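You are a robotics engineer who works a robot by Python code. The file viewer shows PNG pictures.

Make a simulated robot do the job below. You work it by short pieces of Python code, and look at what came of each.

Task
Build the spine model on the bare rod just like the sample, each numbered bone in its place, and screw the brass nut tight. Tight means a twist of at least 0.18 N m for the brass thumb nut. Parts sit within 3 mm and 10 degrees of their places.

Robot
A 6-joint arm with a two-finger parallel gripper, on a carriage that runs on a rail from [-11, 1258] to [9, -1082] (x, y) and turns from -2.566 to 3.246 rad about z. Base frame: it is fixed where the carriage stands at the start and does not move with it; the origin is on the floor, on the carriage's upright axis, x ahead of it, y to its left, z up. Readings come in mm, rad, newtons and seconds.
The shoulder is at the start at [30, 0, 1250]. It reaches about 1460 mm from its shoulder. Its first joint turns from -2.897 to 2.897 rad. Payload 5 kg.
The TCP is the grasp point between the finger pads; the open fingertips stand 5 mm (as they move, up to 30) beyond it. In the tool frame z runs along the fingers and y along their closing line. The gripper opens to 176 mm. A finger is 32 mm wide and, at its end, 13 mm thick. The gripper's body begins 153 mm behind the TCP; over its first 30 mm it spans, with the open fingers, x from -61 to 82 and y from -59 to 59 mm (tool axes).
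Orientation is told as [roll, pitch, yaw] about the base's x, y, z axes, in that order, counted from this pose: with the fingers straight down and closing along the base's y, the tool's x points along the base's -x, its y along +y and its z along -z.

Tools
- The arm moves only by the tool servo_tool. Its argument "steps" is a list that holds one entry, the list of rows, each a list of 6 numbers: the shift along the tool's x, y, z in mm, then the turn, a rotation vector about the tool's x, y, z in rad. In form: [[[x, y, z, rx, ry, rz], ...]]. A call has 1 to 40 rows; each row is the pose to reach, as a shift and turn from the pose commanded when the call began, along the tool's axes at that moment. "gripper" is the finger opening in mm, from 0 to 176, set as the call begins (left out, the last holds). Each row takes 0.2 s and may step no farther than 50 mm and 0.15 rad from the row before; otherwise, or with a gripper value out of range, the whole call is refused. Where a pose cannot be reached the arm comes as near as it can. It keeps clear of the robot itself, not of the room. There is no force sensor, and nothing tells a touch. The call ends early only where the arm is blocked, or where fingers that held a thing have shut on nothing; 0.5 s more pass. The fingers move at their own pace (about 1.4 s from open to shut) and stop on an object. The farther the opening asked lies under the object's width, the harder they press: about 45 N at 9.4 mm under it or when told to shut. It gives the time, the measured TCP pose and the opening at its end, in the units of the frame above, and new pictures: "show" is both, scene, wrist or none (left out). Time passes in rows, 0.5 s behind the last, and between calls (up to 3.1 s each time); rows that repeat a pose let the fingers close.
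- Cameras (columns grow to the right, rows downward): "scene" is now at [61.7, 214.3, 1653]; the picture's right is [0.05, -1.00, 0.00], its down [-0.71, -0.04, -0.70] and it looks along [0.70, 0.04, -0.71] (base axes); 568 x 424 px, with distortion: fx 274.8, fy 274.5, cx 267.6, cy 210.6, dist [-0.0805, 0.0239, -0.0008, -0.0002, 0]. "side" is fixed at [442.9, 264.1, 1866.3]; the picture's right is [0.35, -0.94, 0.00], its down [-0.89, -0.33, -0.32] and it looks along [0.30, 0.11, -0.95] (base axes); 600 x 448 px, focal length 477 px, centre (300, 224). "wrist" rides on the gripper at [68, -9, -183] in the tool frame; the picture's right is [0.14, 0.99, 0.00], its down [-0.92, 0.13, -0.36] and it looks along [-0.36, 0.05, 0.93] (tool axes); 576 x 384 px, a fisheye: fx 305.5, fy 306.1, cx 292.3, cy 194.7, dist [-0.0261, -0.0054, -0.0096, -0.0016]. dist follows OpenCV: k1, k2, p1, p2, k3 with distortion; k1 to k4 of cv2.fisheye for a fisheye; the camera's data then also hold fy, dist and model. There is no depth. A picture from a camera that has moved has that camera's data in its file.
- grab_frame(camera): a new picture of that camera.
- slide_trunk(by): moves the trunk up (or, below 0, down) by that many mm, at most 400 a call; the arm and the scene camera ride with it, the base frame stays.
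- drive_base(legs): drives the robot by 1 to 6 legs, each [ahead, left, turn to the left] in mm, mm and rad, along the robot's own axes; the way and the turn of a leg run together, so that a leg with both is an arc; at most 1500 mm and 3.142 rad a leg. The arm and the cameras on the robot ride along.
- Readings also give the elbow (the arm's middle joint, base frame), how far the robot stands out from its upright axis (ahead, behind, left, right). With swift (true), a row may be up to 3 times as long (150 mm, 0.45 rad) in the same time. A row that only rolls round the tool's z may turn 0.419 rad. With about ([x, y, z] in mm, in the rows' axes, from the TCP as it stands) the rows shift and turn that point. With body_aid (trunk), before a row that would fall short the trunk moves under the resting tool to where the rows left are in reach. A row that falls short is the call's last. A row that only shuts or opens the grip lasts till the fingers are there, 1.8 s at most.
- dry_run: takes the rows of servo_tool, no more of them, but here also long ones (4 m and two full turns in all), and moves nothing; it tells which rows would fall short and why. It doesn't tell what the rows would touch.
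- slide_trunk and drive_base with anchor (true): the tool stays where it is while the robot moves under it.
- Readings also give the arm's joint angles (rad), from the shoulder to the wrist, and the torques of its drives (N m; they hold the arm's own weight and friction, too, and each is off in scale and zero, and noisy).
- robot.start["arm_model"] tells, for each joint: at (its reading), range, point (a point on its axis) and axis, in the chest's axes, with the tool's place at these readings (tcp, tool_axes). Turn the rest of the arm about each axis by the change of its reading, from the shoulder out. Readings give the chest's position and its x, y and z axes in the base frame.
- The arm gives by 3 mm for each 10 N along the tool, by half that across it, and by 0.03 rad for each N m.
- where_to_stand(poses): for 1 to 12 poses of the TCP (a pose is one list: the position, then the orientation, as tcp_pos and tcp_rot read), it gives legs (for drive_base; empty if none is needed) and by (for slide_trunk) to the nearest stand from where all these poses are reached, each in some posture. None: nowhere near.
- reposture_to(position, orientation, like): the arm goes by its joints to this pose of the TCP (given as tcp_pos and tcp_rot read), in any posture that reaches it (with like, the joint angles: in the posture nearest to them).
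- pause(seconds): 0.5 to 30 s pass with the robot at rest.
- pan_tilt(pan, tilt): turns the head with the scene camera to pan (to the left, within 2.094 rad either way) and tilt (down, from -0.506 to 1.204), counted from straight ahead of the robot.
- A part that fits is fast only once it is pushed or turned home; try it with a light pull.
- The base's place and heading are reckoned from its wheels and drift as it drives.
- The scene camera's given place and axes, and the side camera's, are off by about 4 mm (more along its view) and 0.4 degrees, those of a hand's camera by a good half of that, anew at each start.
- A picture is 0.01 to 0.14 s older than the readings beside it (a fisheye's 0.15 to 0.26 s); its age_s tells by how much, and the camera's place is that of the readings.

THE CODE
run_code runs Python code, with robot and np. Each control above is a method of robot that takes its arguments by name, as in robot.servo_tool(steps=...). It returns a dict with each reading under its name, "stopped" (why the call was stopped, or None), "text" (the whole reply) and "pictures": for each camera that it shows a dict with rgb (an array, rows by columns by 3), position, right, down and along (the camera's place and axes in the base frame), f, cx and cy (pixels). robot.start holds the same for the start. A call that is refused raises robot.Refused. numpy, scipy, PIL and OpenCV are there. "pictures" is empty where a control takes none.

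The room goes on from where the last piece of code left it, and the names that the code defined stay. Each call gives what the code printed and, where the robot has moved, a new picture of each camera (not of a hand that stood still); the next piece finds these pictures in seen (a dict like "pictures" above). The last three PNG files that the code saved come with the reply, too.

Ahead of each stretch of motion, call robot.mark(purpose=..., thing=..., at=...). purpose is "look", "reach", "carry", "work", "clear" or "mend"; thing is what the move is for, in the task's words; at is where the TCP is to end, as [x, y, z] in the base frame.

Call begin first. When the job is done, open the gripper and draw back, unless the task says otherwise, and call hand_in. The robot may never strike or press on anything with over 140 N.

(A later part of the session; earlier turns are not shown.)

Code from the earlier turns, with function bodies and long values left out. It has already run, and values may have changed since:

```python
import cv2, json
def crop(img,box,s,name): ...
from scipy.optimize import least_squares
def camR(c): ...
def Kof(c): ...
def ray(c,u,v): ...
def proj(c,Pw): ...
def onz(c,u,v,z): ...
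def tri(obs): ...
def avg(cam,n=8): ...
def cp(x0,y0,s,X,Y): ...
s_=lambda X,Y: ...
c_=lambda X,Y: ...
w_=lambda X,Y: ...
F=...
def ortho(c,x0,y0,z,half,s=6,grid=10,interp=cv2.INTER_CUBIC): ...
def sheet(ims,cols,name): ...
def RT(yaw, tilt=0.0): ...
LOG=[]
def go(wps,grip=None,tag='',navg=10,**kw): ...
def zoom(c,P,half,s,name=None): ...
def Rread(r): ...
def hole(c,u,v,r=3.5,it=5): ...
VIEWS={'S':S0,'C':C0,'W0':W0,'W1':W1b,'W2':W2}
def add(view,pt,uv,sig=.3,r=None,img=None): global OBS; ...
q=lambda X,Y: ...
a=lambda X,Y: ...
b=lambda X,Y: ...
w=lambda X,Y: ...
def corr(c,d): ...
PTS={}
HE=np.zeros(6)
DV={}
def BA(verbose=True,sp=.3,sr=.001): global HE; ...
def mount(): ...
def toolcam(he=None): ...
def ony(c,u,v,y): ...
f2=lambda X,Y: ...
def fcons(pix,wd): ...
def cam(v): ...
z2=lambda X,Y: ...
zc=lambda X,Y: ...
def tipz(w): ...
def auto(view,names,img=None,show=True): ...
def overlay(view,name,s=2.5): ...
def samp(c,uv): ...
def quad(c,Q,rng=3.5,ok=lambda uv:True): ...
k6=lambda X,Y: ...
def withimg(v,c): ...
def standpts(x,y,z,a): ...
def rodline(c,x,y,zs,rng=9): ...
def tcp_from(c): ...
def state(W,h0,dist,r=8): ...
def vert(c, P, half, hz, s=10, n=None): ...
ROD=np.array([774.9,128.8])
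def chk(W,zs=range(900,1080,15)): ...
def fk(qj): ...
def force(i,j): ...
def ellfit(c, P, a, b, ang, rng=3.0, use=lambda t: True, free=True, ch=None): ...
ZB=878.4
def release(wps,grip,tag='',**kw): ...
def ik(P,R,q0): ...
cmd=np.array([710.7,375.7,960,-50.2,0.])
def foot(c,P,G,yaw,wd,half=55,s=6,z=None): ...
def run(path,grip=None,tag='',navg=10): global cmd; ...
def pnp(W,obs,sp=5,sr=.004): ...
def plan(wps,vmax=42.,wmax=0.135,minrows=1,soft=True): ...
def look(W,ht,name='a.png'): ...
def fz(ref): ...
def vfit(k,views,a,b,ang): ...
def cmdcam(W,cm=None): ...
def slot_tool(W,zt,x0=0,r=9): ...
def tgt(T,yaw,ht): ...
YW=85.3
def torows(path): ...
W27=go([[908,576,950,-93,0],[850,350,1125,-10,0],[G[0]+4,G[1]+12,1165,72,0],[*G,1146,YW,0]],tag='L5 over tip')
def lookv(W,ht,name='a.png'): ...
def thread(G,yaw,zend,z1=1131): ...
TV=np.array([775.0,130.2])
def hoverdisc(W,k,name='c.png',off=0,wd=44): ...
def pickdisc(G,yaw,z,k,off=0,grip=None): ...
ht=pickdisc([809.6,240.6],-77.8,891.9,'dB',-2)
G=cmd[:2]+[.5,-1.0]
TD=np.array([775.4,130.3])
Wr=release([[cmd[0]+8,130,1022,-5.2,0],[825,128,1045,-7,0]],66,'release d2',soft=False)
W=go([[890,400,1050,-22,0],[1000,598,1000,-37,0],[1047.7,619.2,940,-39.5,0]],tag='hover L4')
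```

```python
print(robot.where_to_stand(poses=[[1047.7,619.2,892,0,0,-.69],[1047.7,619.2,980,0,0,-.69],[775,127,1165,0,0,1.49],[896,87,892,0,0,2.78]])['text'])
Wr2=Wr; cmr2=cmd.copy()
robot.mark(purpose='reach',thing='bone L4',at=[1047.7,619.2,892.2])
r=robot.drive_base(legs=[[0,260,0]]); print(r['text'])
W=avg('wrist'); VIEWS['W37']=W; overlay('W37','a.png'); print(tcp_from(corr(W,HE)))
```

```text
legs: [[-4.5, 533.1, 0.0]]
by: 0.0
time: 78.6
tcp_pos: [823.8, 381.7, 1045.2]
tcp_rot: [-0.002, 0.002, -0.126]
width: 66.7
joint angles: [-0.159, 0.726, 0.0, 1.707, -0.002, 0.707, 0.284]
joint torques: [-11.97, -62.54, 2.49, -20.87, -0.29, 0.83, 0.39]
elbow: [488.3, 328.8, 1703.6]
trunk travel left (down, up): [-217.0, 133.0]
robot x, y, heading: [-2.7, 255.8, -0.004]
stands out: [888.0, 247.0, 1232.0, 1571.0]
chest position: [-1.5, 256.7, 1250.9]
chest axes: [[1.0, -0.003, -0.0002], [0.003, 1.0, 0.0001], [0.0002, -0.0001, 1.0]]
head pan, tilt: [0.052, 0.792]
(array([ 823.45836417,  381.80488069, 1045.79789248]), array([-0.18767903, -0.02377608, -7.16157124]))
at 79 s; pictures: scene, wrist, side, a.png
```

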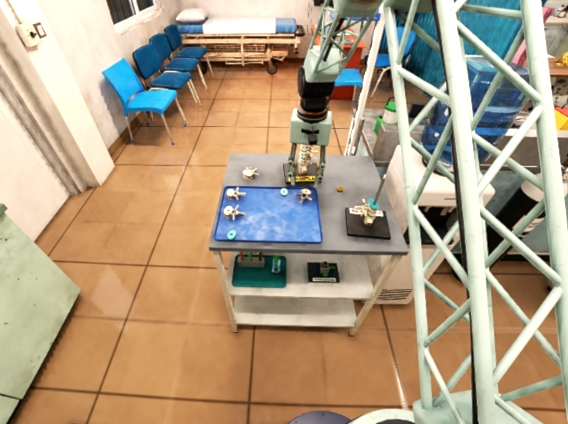

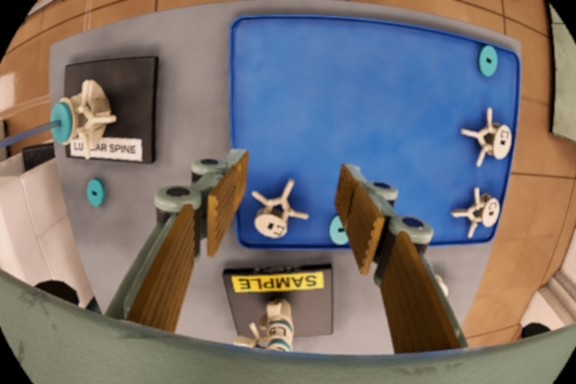

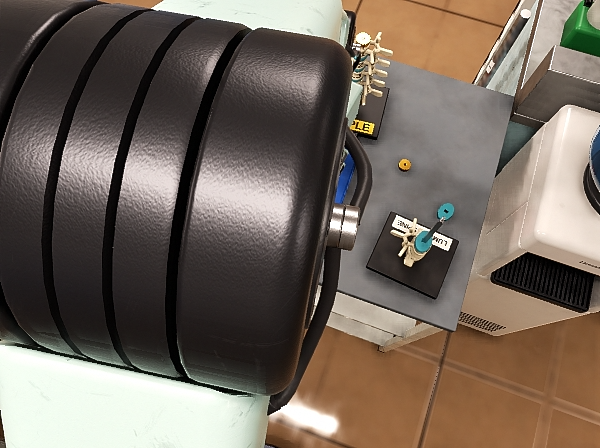

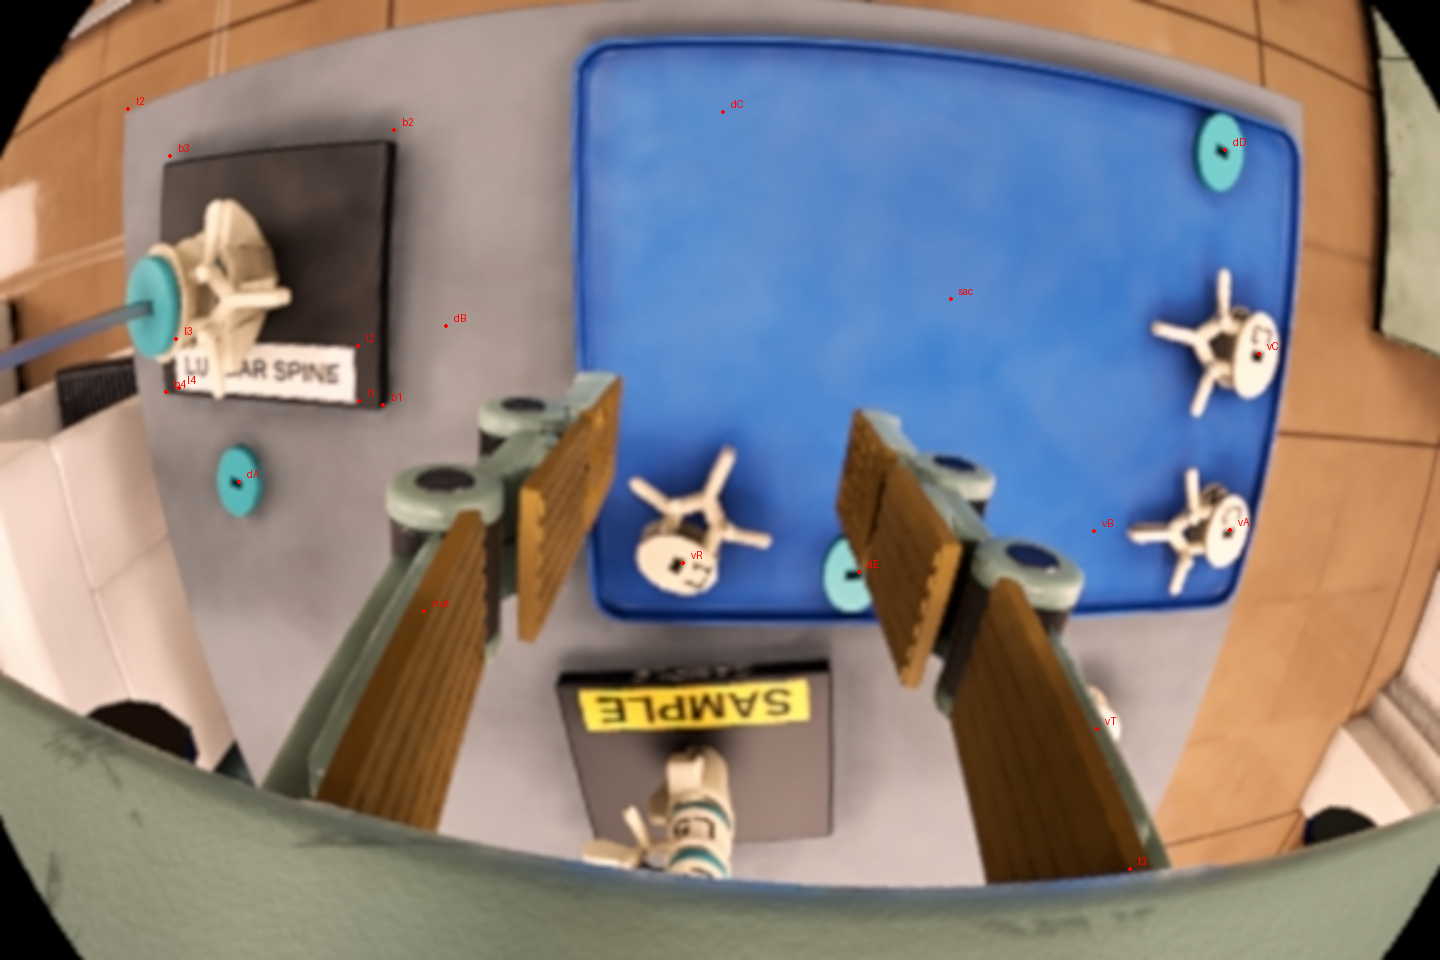

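```python
ob=[(PTS[k],hole(W,*q(X,Y),r)) for k,X,Y,r in [('dA',236,482,4),('dD',1221,151,4.5),('vR',677,566,5),('vC',1256,356,3.5),('vA',1227,533,3.5)]]
ob+=[(PTS['l1'],q(356,402)),(PTS['l2'],q(356,347))]
c=pnp(W,ob,sp=4,sr=.004); p1,e1=tcp_from(c); print(p1,e1)
def loc(W,names,cm=None,labels=True,sp=3):
    cw=cmdcam(W,cm); ob=[]
    for k in names:
        u=proj(cw,PTS[k])[0]; dist=np.linalg.norm(PTS[k]-cw['position']); ob.append((PTS[k],hole(W,*u,max(3,(3.5 if k=='nut' else 6.2)*305/dist+.5),it=8)))
    if labels:
        Lq=[PTS[k] for k in ['l1','l2','l3','l4']]; o=quad(cw,Lq,rng=4.5)
        ob+=[(P,proj(cw,p)[0]) for P,p in zip(Lq,o) if p is not None]
    c=pnp(W,ob,sp=sp); p,e=tcp_from(c); print('true-cmd',(p-(cmd if cm is None else cm)[:3]).round(1),e.round(2)); return c
c0=loc(Wr2,['dA','dE','vR'],cmr2); p0,e0=tcp_from(c0)
# height of the second disc's top from the two views
for z in (970,972,974,976): print(z,ellfit(c,[*ROD,z],22.2,15.6,-5,rng=5,use=lambda t:not(240<t<300)))
cmd=np.array([cmr2[0]+p1[0]-p0[0],cmr2[1]+p1[1]-p0[1],1045,cmr2[3]+e1[2]-e0[2],0]); print(cmd)
W=go([[900,500,1035,-20,0],[1005,605,995,-37,0],[1047.7,619.2,940,-39.5,0]],tag='hover L4')
def hoverv(W,k,a_,b_,wd,name='c.png',off=-2):
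    cw=cmdcam(W); P=PTS[k]; u=hole(cw,*proj(cw,P)[0],8); Pn=onz(cw,*u,P[2]); e=ellfit(cw,Pn,a_,b_,cmd[3]+90,use=lambda t:not(215<t<325)); print(Pn.round(1),e,'yaw',e[4]-90)
    G=Pn[:2]-off*RT(cmd[3])[:2,0]
    foot(cw,Pn,G,cmd[3],wd,half=70,s=5).save(name); return G,e
G,e=hoverv(W,'vT',25.6,16.7,66)
```

```text
pnp [ 3.4837  0.6475  0.1404  0.0048 -0.0027 -0.0028] res [0.3 0.1 0.4 0.1 0.2 0.1 0.6]
[ 823.19132777  384.73904722 1045.58325053] [-0.42590032  0.21915121 -7.06727141]
pnp [-0.5672 -0.1075 -0.8029 -0.0009  0.0033  0.0005] res [0.6 0.1 0.2 0.3 0.3 0.3 0.2]
true-cmd [-0.5 -1.9  0.5] [ 0.06  0.01 -6.61]
970 [777.32 127.73  22.51  17.21   4.49   0.34]
972 [777.11 129.76  22.36  16.95   4.72   0.38]
974 [776.95 131.58  22.13  17.04   4.08   0.39]
976 [776.78 133.61  22.01  16.76   4.57   0.37]
[ 823.72466965  386.6429165  1045.           -7.46089865    0.        ]
37 hover L4 rows 12 t 82.0 cmd [1047.7  619.2  940.   -39.5    0. ] err [-2.2 -3.2  0.2] rot [ -0.06  -0.11 -39.08] w 66.7 tq [-11.43, -83.55, 1.87, -25.32, -0.2, 0.47, 0.43]
[1050.6  619.8  887.7] [1050.59  620.11   25.53   16.87   50.04    0.12] yaw -39.96
at 82 s; pictures: scene, wrist, side, c.png
```

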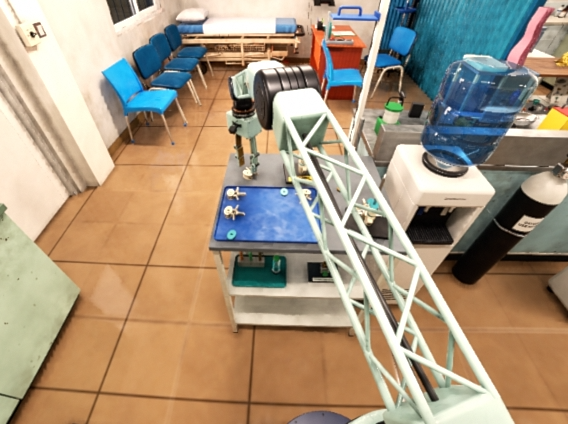

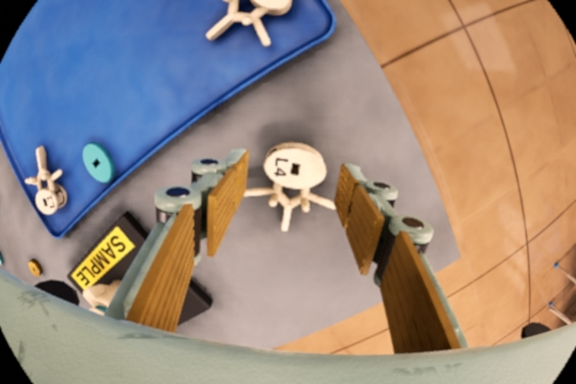

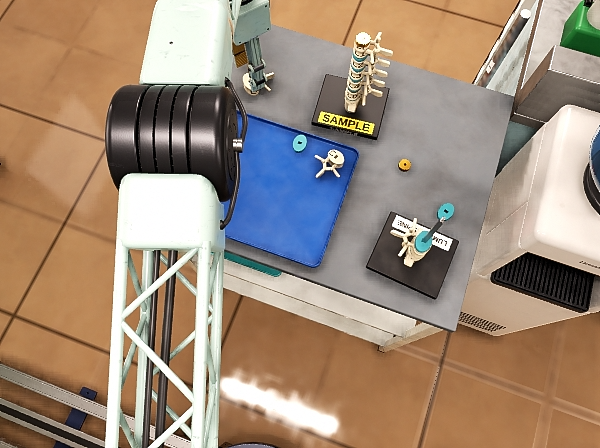

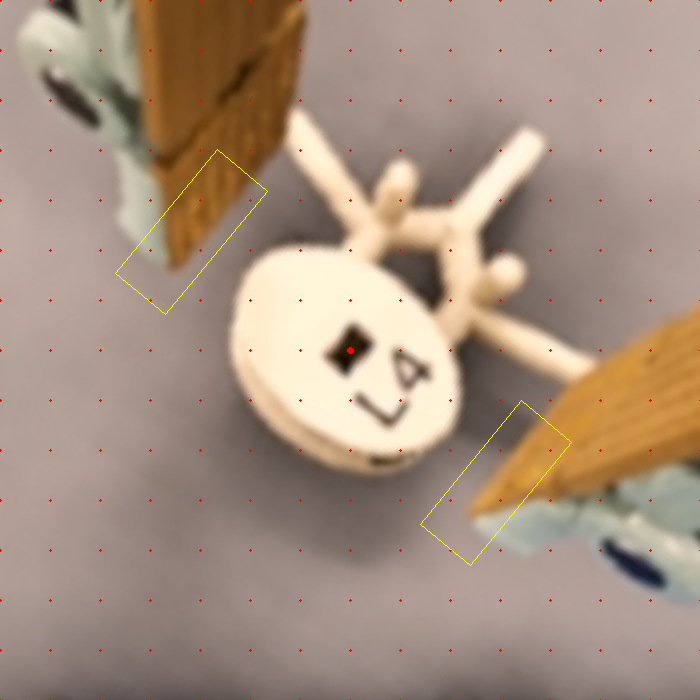

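```python
def pickv(G,yaw,z,k,a_,b_):
    Wa=go([[*G,z,yaw,0]],tag='at '+k,vmax=20); f=force(-1,-2); print(f); assert f[2]<10
    zt=z+.6-PTS[k][2]; h,tc=slot_tool(Wa,zt,-2); print(h.round(2)); assert abs(h[1])<2.5
    Wb=run([cmd],grip=round(2*a_-8),tag='grip '+k); assert abs(LOG[-1]['r']['width']-2*a_)<2.5
    ht,tc=slot_tool(Wb,zt,h[0]); print(ht.round(2),ellfit(tc,ht,a_,b_,-90,use=lambda t:30<t<150 or 195<t<215 or 325<t<345))
    return ht
robot.mark(purpose='reach',thing='bone L4',at=[float(G[0]),float(G[1]),892.2])
ht=pickv(G,-39.7,892.2,'vT',25.5,16.8)
G=tgt(TV,YW,ht)
robot.mark(purpose='carry',thing='bone L4',at=[float(G[0]),float(G[1]),1003.5])
W=go([[1046,620,945,-39,0],[900,470,1085,10,0],[G[0]+5,G[1]+14,1163,78,0],[*G,1146,YW,0]],tag='L4 over tip')
def align85(W,ht,ztop):
    h,tc=slot_tool(W,ht[2],ht[0]); print('slot now',h.round(2))
    cw,cs,cc=lookv(W,ht); Hn=cmd[:3]+RT(cmd[3])@ht
    n,o=rodline(cw,Hn[0],Hn[1],[ztop+8,ztop+16,ztop+24],rng=8); print('rod line (+ is -x)',o.T.round(1).tolist())
    ob=[]
    for k in ('dA','nut'):
        if k in GONE: continue
        ob.append((PTS[k],hole(W,*proj(cw,PTS[k])[0],4.8 if k=='dA' else 3.3,it=10)))
    Lq=[PTS[k] for k in ['l1','l2','l3','l4']]; o=quad(cw,Lq,rng=4.5,ok=lambda uv:uv[1]<122); ob+=[(P,proj(cw,p)[0]) for P,p in zip(Lq,o) if p is not None]
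    c=pnp(W,ob,sp=4,sr=.002); p,e=tcp_from(c); print('true-cmd',(p-cmd[:3]).round(1),e.round(2))
    print('features in cmd frame',[(onz(cw,*u,P[2])-P)[:2].round(1) for P,u in ob])
    return cw
GONE=set()
cw=align85(W,ht,971.5)
sv=cmd.copy(); cmd=LOG[26]['cmd'].copy(); cwo=cmdcam(W27); print('L5 ref',[(onz(cwo,*hole(W27,*proj(cwo,PTS[k])[0],r_,it=10),PTS[k][2])-PTS[k])[:2].round(1) for k,r_ in(('dA',4.8),('nut',3.3))]); cmd=sv
```

```text
38 at vT rows 5 t 83.5 cmd [1049.   621.1  892.2  -39.7    0. ] err [-1.6 -3.1 -1.3] rot [ -0.17  -0.06 -39.59] w 66.7 tq [-11.01, -83.15, 2.32, -23.7, -0.16, 0.65, 0.2]
[0.6 0.2 1.2]
[-1.94  0.47  5.09]
39 grip vT rows 1 t 84.6 cmd [1049.   621.1  892.2  -39.7    0. ] err [-2.1 -3.4 -1.6] rot [ -0.17  -0.06 -39.59] w 50.9 tq [-11.23, -83.89, 2.58, -24.95, -0.14, 0.5, 0.25]
[-2.2  -0.1   5.09] [ -2.1    0.1   24.94  17.25 -91.17   0.11]
40 L4 over tip rows 21 t 89.3 cmd [ 774.7  128.  1146.    85.3    0. ] err [ 0.8 -4.4  1.2] rot [-0.17  0.17 85.54] w 50.9 tq [-12.06, -54.79, 0.88, -20.48, -0.32, 0.25, 0.43]
slot now [-2.23  0.05  5.09]
slot by cmd [ 775.    130.2  1140.91]
rod line (+ is -x) [[979.5, 987.5, 995.5], [-0.2, 0.0, 0.0], [5.9, 5.7, 5.7]]
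pnp [-3.7259  4.5883 15.2597 -0.0004 -0.0021  0.022 ] res [3.8 0.6 0.9 1.1]
true-cmd [  4.1   4.1 -10.3] [ 0.03  0.37 84.38]
features in cmd frame [array([-0.9,  6.1]), array([-1. ,  5.3]), array([-1.5, -3.4]), array([-1.4, -3.3])]
L5 ref [array([-0.5,  1.6]), array([-1. ,  2.2])]
at 89 s; pictures: scene, wrist, side, a.png
```

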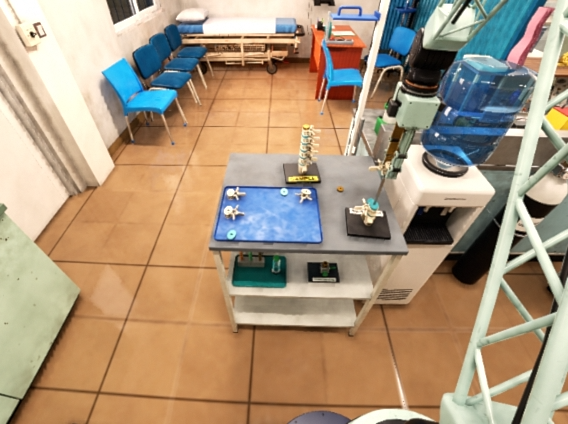

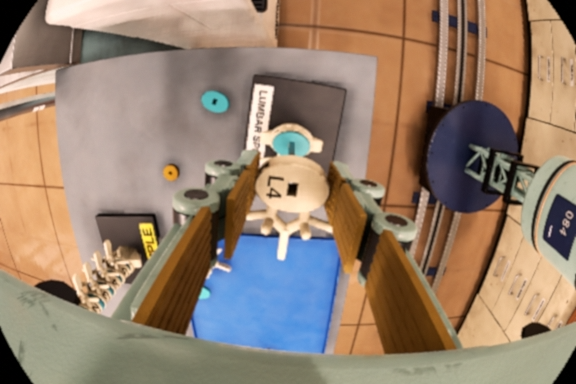

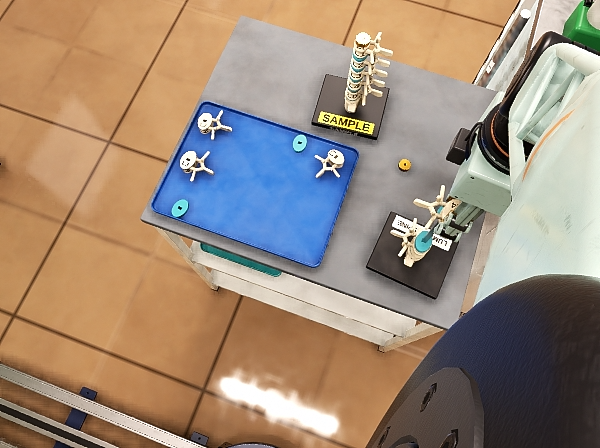

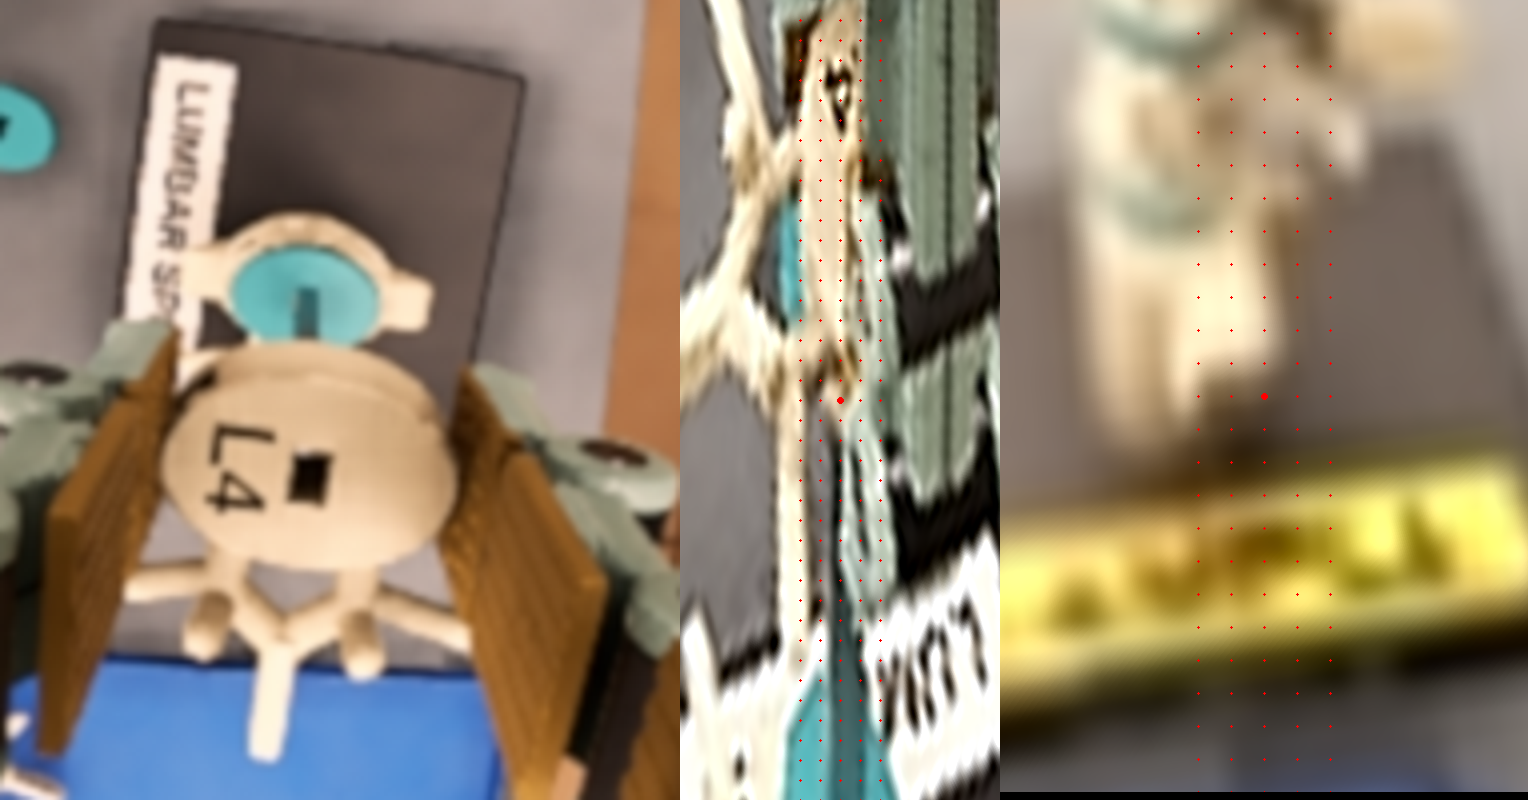

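```python
def shift(cA,cB,P,half,s=3):
    A=np.array(ortho(cA,*P,half,s=s,grid=0).convert('L'),np.float32); B=np.array(ortho(cB,*P,half+10,s=s,grid=0).convert('L'),np.float32)
    m=cv2.matchTemplate(B,A,cv2.TM_CCOEFF_NORMED); i,j=np.unravel_index(m.argmax(),m.shape); i=min(max(i,1),m.shape[0]-2); j=min(max(j,1),m.shape[1]-2)
    di=.5*(m[i-1,j]-m[i+1,j])/(m[i-1,j]-2*m[i,j]+m[i+1,j]); dj=.5*(m[i,j-1]-m[i,j+1])/(m[i,j-1]-2*m[i,j]+m[i,j+1])
    return np.array([-(i+di)/s+10,-(j+dj)/s+10,m.max()]).round(2)
REFP=[([820,60,ZB],25),([700,58,ZB],18),([896.4,87,869.9],28),([974.2,205,871.5],20),([650,0,860],15)]
for P,hf in REFP: print(P,shift(cwo,cw,P,hf))
C40=avg('scene'); VIEWS['D']=C40; DV['D']=DV['C'].copy()
c=cam('D'); ob=[(PTS[k],hole(C40,*proj(c,PTS[k])[0],2.4,it=10)) for k in('dD','dE')]
Sq=[onz(cam('S'),*cp(130,10,3.5,X,Y),ZB) for X,Y in[(665,352),(657,393),(851,440),(859,398)]]
Sq=quad(cam('S'),Sq); o=quad(c,Sq,rng=8); ob+=[(P,proj(c,p)[0]) for P,p in zip(Sq,o) if p is not None]
print([(proj(c,P)[0]-u).round(1) for P,u in ob])
s=least_squares(lambda d:np.r_[np.concatenate([proj(corr(C40,DV['C']+d),P)[0]-u for P,u in ob])/.3,d/np.r_[4,1,1,[.001]*3]],np.zeros(6),x_scale='jac'); DV['D']=DV['C']+s.x; print(s.x.round(4))
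VIEWS['Cold']=VIEWS['C']; 
def withimg(v,c): d=cam('D' if v=='C' else v); d['rgb']=c['rgb']; return d
cw,cs,cc=lookv(W,ht)
```

```text
[820, 60, 878.4] [-0.35  5.    0.99]
[700, 58, 878.4] [0.11 5.9  0.99]
[896.4, 87, 869.9] [-0.56  4.41  0.99]
[974.2, 205, 871.5] [0.02 3.18 0.99]
[650, 0, 860] [0.18 7.03 0.98]
[array([-0.3,  0. ]), array([-0., -0.]), array([-0.1,  0.4]), array([ 0.3, -0. ]), array([-0.6, -0.6]), array([-0.2,  0.6])]
[-0.6793  0.0241  0.1074 -0.0001 -0.      0.    ]
slot by cmd [ 775.    130.2  1140.91]
at 89 s; pictures: a.png
```

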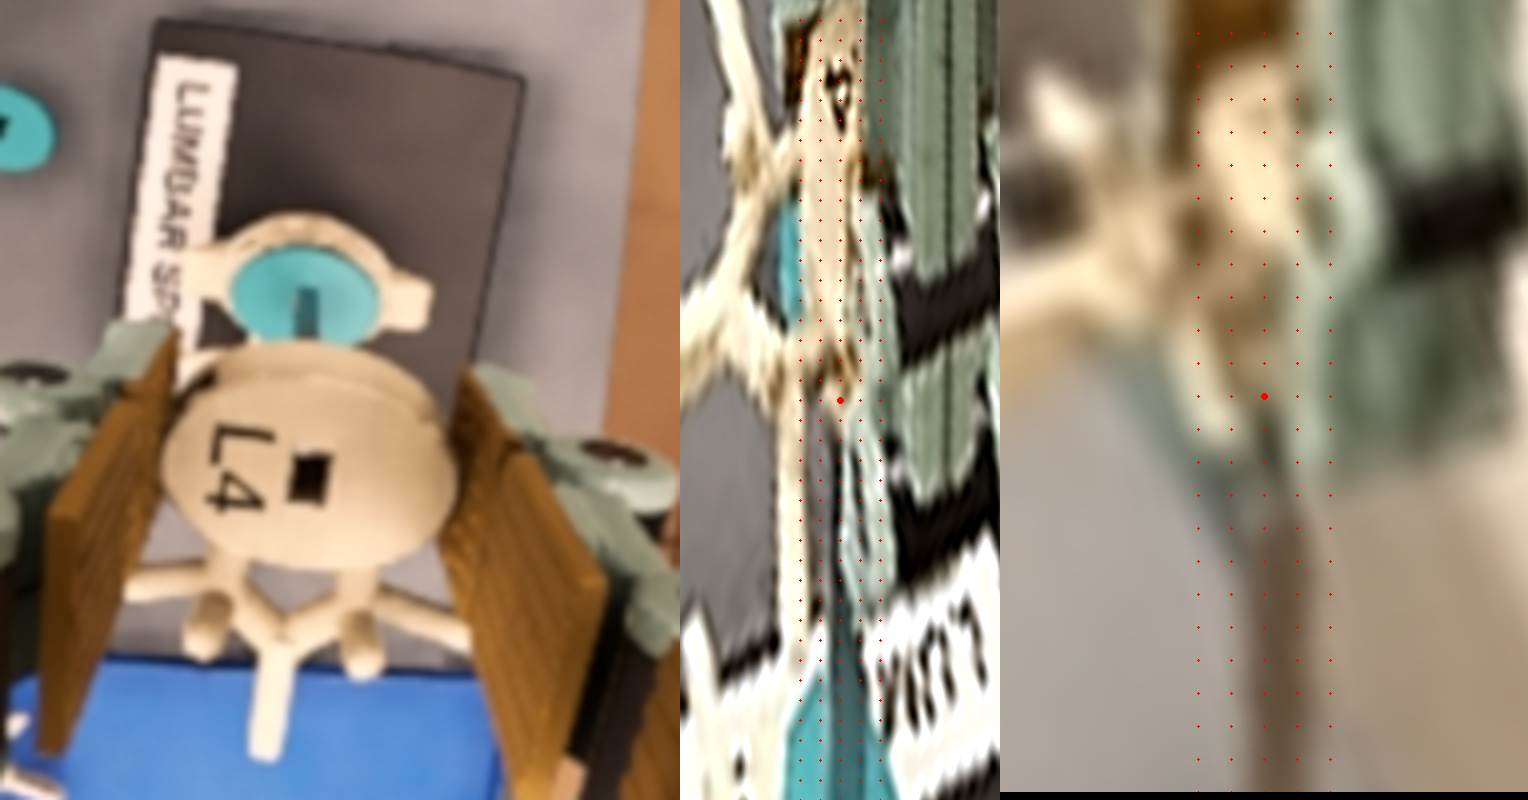

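```python
cmd=cmd+np.array([-.4,-4.9,0,.45,0])
G=tgt(TV,YW,ht)
def thread(G,yaw,zend,z1=1131):
    iref=len(LOG)-1; z0=cmd[2]
    ss=(.2,.55,.88,1) if np.linalg.norm(np.array(G)-cmd[:2])<1.6 else (.04,.16,.5,.88,1)
    run([np.array([*G,z0+(z1-z0)*s,yaw,0]) for s in ss],tag='enter',navg=3); f=fz(iref); print(f)
    assert f[2]<9 and LOG[-1]['r']['tcp_pos'][2]-cmd[2]<3.5, 'blocked'
    G=np.array(G)+.12*f[:2]*(np.abs(f[:2])>1.5)
    zs=[z1-6,z1-15,z1-27]; rest=zs[-1]-zend
    if rest>30:
        n=int(np.ceil((rest-20)/26)); zs+=list(np.linspace(zs[-1],zend+20,n+1)[1:])+[zend+8,zend+1.5,zend]
    else: zs=[z for z in zs+[z1-40] if z>zend+6]+[zend+3,zend+.7,zend]
    W=run([np.array([*G,z,yaw,0]) for z in zs],tag='down'); print(fz(iref))
    return W
W=thread(G,YW,1003.5)
crop(W['rgb'],(170,60,420,384),3,'a.png')
```

```text
41 enter rows 5 t 90.6 cmd [ 774.7  128.  1131.    85.3    0. ] err [-0.4 -0.6 -1. ] rot [-0.17  0.17 85.03] w 50.9 tq [-10.44, -55.52, 2.32, -21.61, -0.08, 0.49, 0.54]
[ 0.5 -0.5 -2.4]
42 down rows 10 t 92.8 cmd [ 774.7  128.  1003.5   85.3    0. ] err [ 0.5  0.2 -0.2] rot [-0.11 -0.06 85.03] w 50.9 tq [-9.02, -60.87, 1.95, -18.67, -0.63, -0.21, 0.32]
[-0.4  2.5 -2.3]
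at 93 s; pictures: scene, wrist, side, a.png
```

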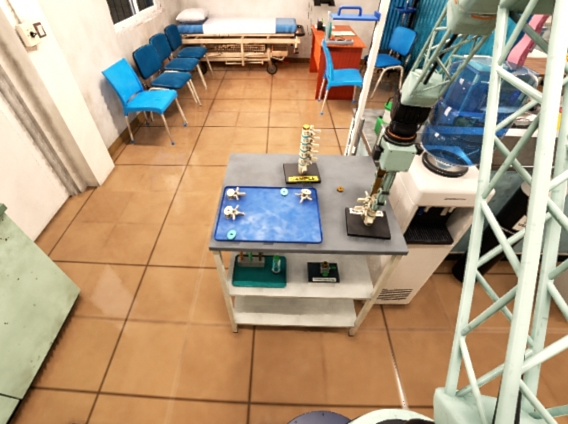

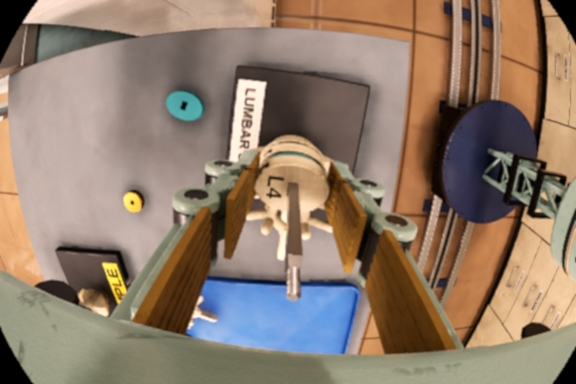

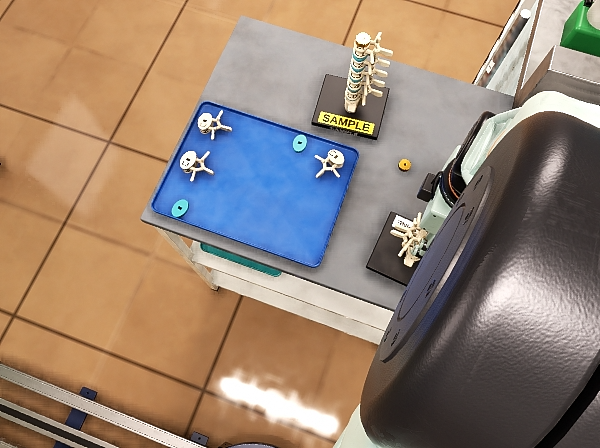

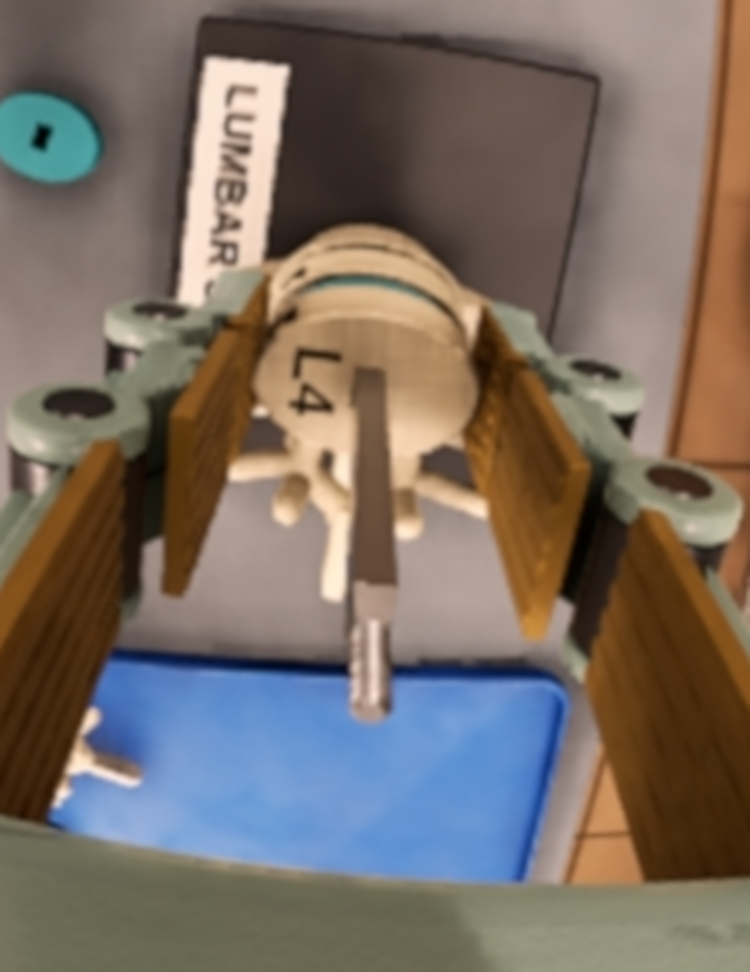

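```python
TV=np.array([775.0,130.5])
robot.mark(purpose='clear',thing='bone L4',at=[779,180,1068])
Wr=release([[cmd[0],cmd[1]+1,1050,YW,0],[779,180,1068,YW-2,0]],62,'release L4',soft=False)
robot.mark(purpose='reach',thing='third disc',at=[939,452,896.4])
W=go([[850,330,1045,42,0],[932,445,975,6,0],[939,452,935,3.4,0]],grip=44,tag='hover dE')
G,e=hoverdisc(W,'dE',off=-1)
def stack(name='b.png'):
    Cx=avg('scene',6); Sx=avg('side',6); cc=withimg('C',Cx); cs=withimg('S',Sx)
    sheet([vert(cc,[*ROD,1000],50,140,3.5),vert(cc,[*SAMP,1000],50,140,3.5),vert(cs,[*ROD,1000],50,140,3.5),vert(cs,[*SAMP,1000],50,140,3.5)],4,name)
SAMP=tri([(cam('S'),*F['stop'][0][1:]),(cam('C'),*F['stop'][1][1:])])[0]; print(SAMP); SAMP=SAMP[:2]
stack()
```

```text
43 release L4 rows 5 t 94.7 cmd [ 779.   180.  1068.    83.3    0. ] err [ 0.5 -1.2  0.9] rot [-0.06  0.34 83.14] w 61.8 tq [-11.28, -58.14, 2.16, -19.08, -0.43, 0.55, 0.24]
44 hover dE rows 14 t 97.9 cmd [939.  452.  935.    3.4   0. ] err [ 2.3 -0.5  0.7] rot [-0.06  0.17  3.15] w 43.8 tq [-11.67, -73.36, 0.95, -20.5, -0.16, 0.75, 0.3]
[938.  450.5 874.3] [938.23 450.75  22.15  15.52   3.45   0.1 ]
[1075.58768622  370.12183092 1111.6163567 ]
at 98 s; pictures: scene, wrist, side, c.png, b.png
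```

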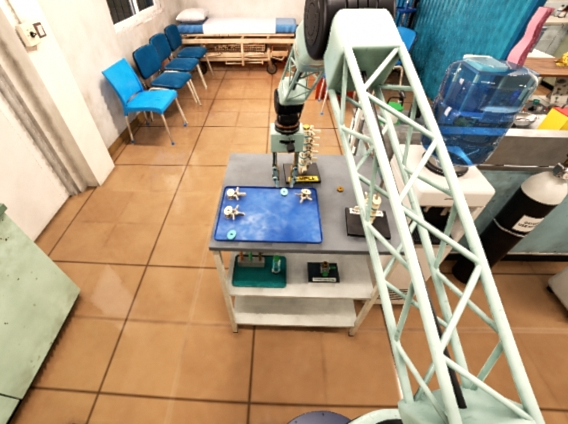

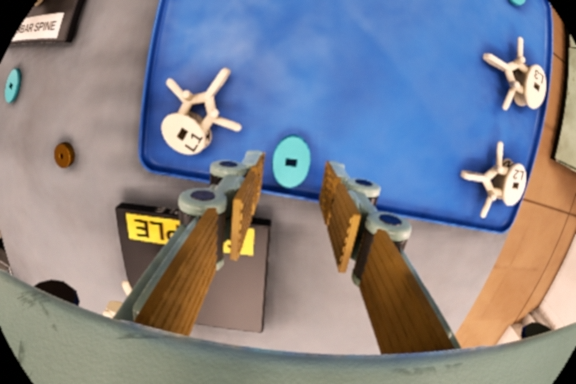

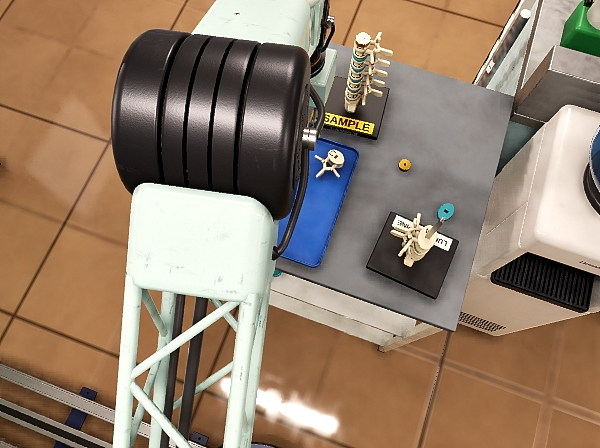

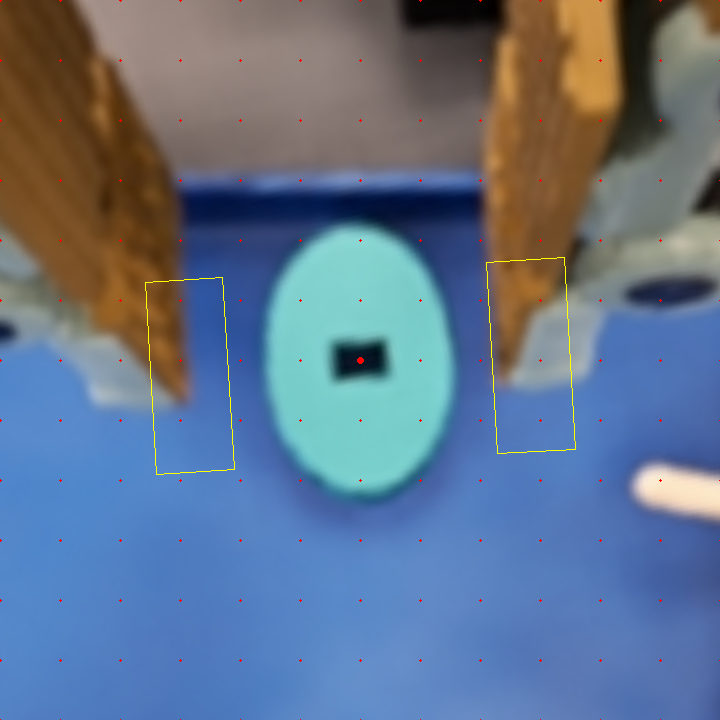

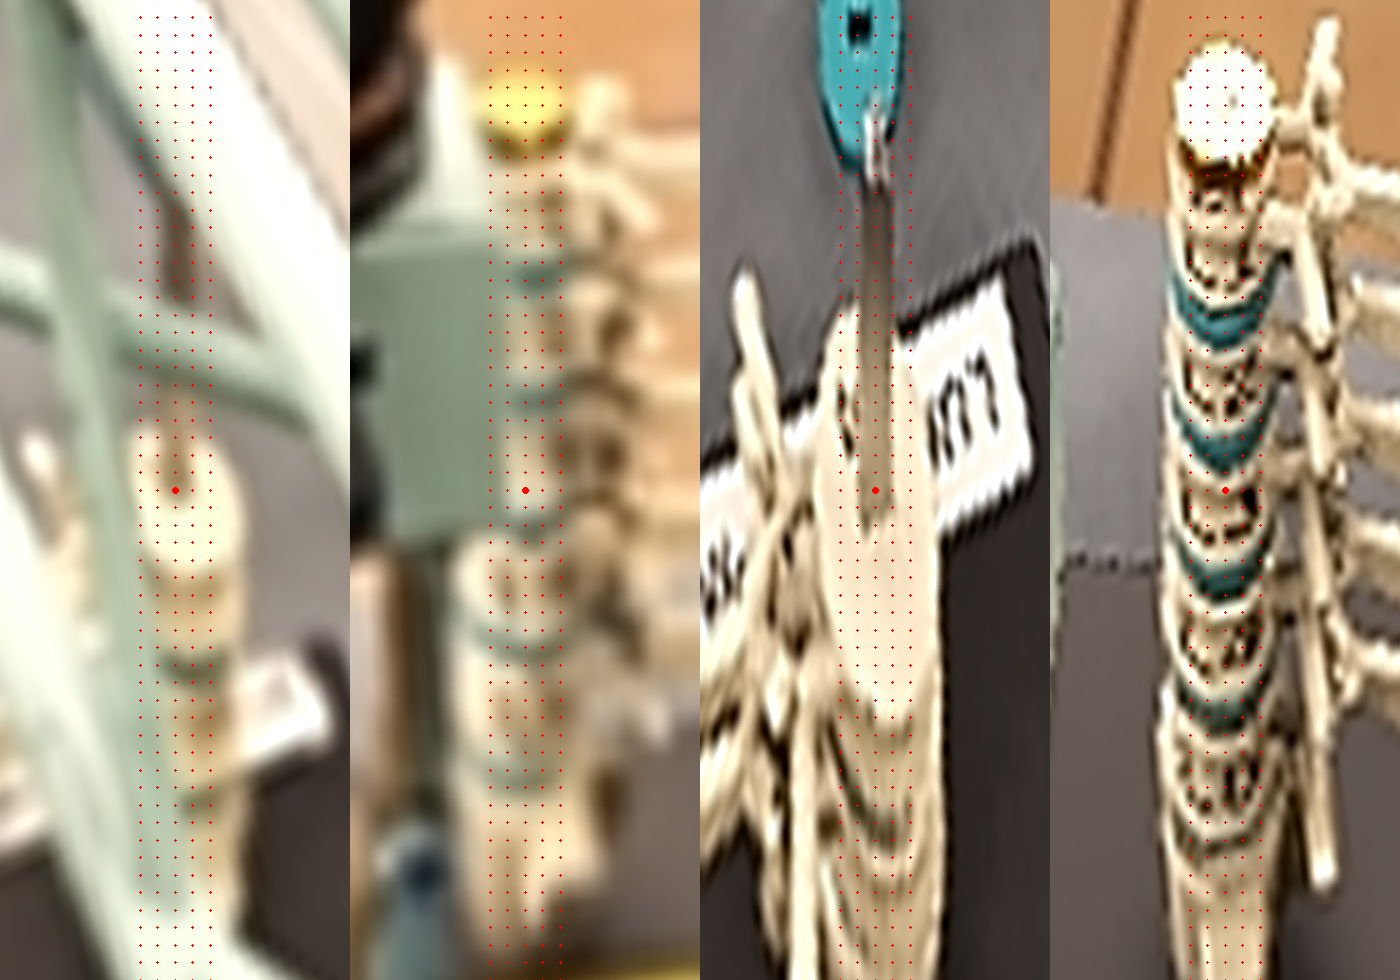

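```python
def pickdisc(G,yaw,z,k,off=0,grip=None):
    Wa=go([[*G,z,yaw,0]],grip=grip,tag='at '+k,vmax=20); f=force(-1,-2); print(f); assert f[2]<10
    zt=z+.5-PTS[k][2]; h,tc=slot_tool(Wa,zt,off); print(h.round(2)); assert abs(h[1])<2.5
    Wb=run([cmd],grip=23,tag='grip '+k); assert 29<LOG[-1]['r']['width']<33.5
    ht,tc=slot_tool(Wb,zt,h[0]); e=ellfit(tc,ht,22.2,15.6,0,use=lambda t:not(70<t<110 or 250<t<290)); print(ht.round(2),e)
    return np.array([(ht[0]+e[0])/2,.05,zt])
robot.mark(purpose='reach',thing='third disc',at=[937,450.6,896.3])
ht=pickdisc([937,450.6],3.4,896.3,'dE',-1)
TD=np.array([775.3,130.4]); G=tgt(TD,-5.2,ht); print(G)
robot.mark(purpose='carry',thing='third disc',at=[float(G[0]),float(G[1]),1038])
W=go([[935,450,945,3.4,0],[850,290,1115,-2,0],[G[0]+5,G[1]+14,1158,-5,0],[*G,1143,-5.2,0]],tag='d3 over tip')
cw,cs,cc=look(W,ht)
```

```text
45 at dE rows 2 t 98.7 cmd [937.  450.6 896.3   3.4   0. ] err [ 2.9  0.2 -1. ] rot [0.   0.06 3.15] w 43.8 tq [-11.9, -71.71, 1.98, -19.28, -0.32, 0.59, 0.31]
[-0.5  0.4  2.7]
[-1.45  0.58 22.49]
46 grip dE rows 1 t 99.4 cmd [937.  450.6 896.3   3.4   0. ] err [ 3.2  0.1 -1.4] rot [0.   0.06 3.15] w 31.3 tq [-11.89, -74.65, 2.5, -20.34, -0.19, 0.56, 0.22]
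[-2.5   0.02 22.49] [-2.68  0.04 22.52 15.48 -0.23  0.1 ]
[772.71473084 130.58507129]
47 d3 over tip rows 15 t 102.9 cmd [ 772.7  130.6 1143.    -5.2    0. ] err [0.1 0.4 1.3] rot [-0.23 -0.11 -5.44] w 31.3 tq [-11.4, -54.85, 1.86, -20.63, -0.21, 0.54, 0.4]
slot by cmd [ 775.3   130.4  1120.51]
at 103 s; pictures: scene, wrist, side, a.png
```

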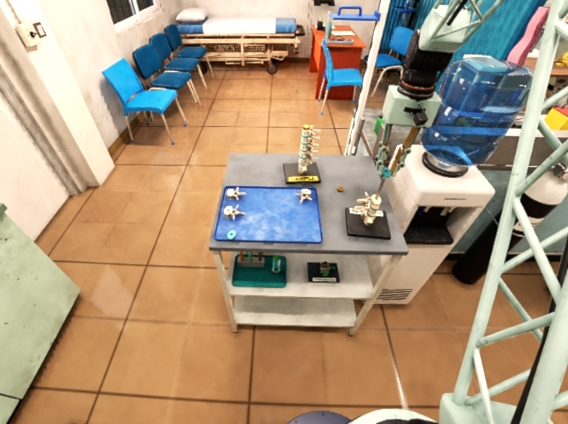

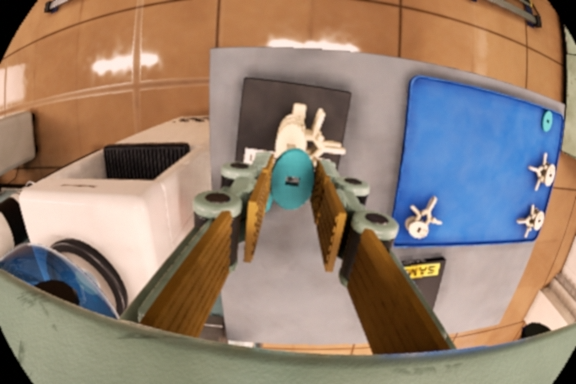

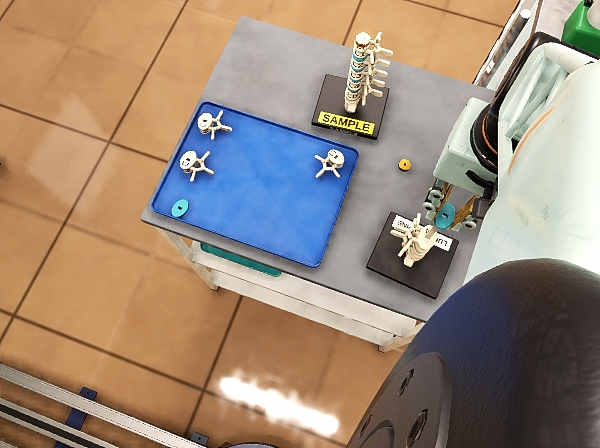

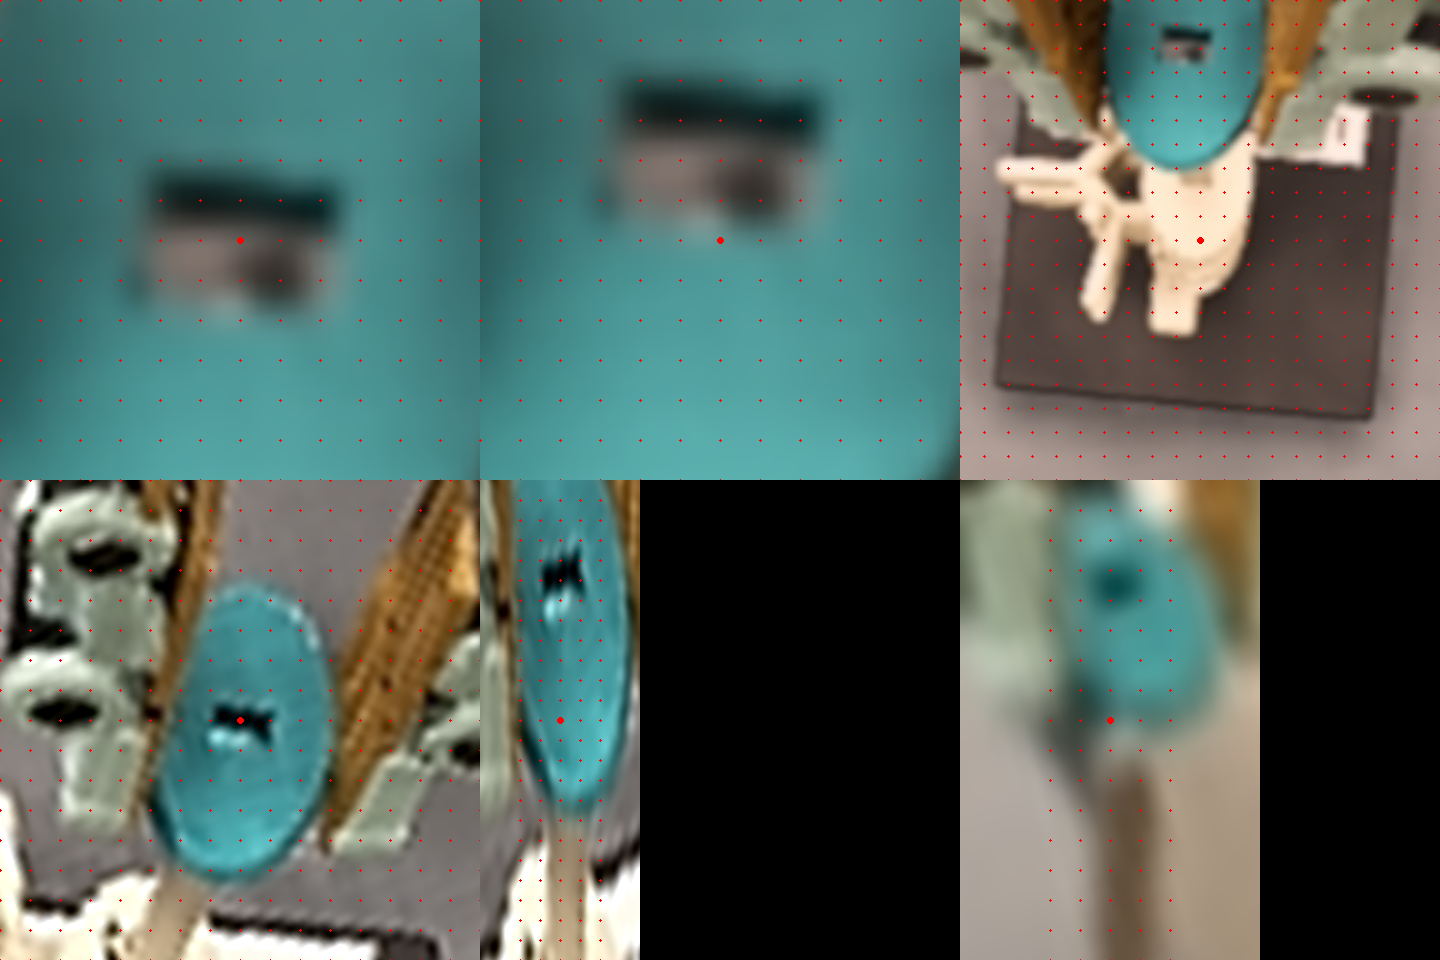

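```python
G=cmd[:2]+[.4,-.7]
W=thread(G,-5.2,1038,z1=1133)
f=force(-1,-3); assert abs(f).max()<8 and abs(LOG[-1]['r']['tcp_pos'][2]-cmd[2])<3
crop(W['rgb'],(200,90,390,300),3,'a.png')
robot.mark(purpose='clear',thing='third disc',at=[822,129,1070])
Wr=release([[cmd[0]+8,130,1053,-5.2,0],[822,129,1070,-7,0]],62,'release d3',soft=False)
robot.mark(purpose='reach',thing='bone L3',at=[804,672.5,896.7])
W=go([[828,300,1060,-38,0],[806,640,985,-90,0],[803,672.5,942,-95.2,0]],tag='hover L3')
G,e=hoverv(W,'vC',24,16.5,62)
crop(Wr['rgb'],(210,30,390,200),3.5,'b.png')
```

```text
48 enter rows 4 t 104.0 cmd [ 773.1  129.9 1133.    -5.2    0. ] err [0.6 0.  1.3] rot [-0.23 -0.11 -5.44] w 31.3 tq [-11.99, -55.14, 1.96, -20.31, 0.02, 0.47, 0.01]
[-0.3 -0.9  0.3]
49 down rows 8 t 105.9 cmd [ 773.1  129.9 1038.    -5.2    0. ] err [ 1.9  0.5 -0.8] rot [-0.17  0.17 -5.44] w 31.3 tq [-11.86, -58.63, 2.18, -21.55, 0.02, -0.69, 0.45]
[-3.5 -0.5 -0.8]
50 release d3 rows 3 t 107.4 cmd [ 822.  129. 1070.   -7.    0.] err [0.9 0.9 1.3] rot [-0.17  0.29 -6.93] w 62.5 tq [-13.24, -59.53, 2.58, -20.37, -0.15, 0.86, 0.29]
51 hover L3 rows 17 t 111.3 cmd [803.  672.5 942.  -95.2   0. ] err [ 1.8  0.8 -2.1] rot [  0.06  -0.29 -95.17] w 62.5 tq [-9.8, -70.84, 3.19, -20.18, -0.08, 0.53, 0.39]
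[802.6 668.8 890. ] [802.7  669.09  24.33  16.38  -4.8    0.11] yaw -94.8
at 111 s; pictures: scene, wrist, side, a.png, c.png, b.png
```

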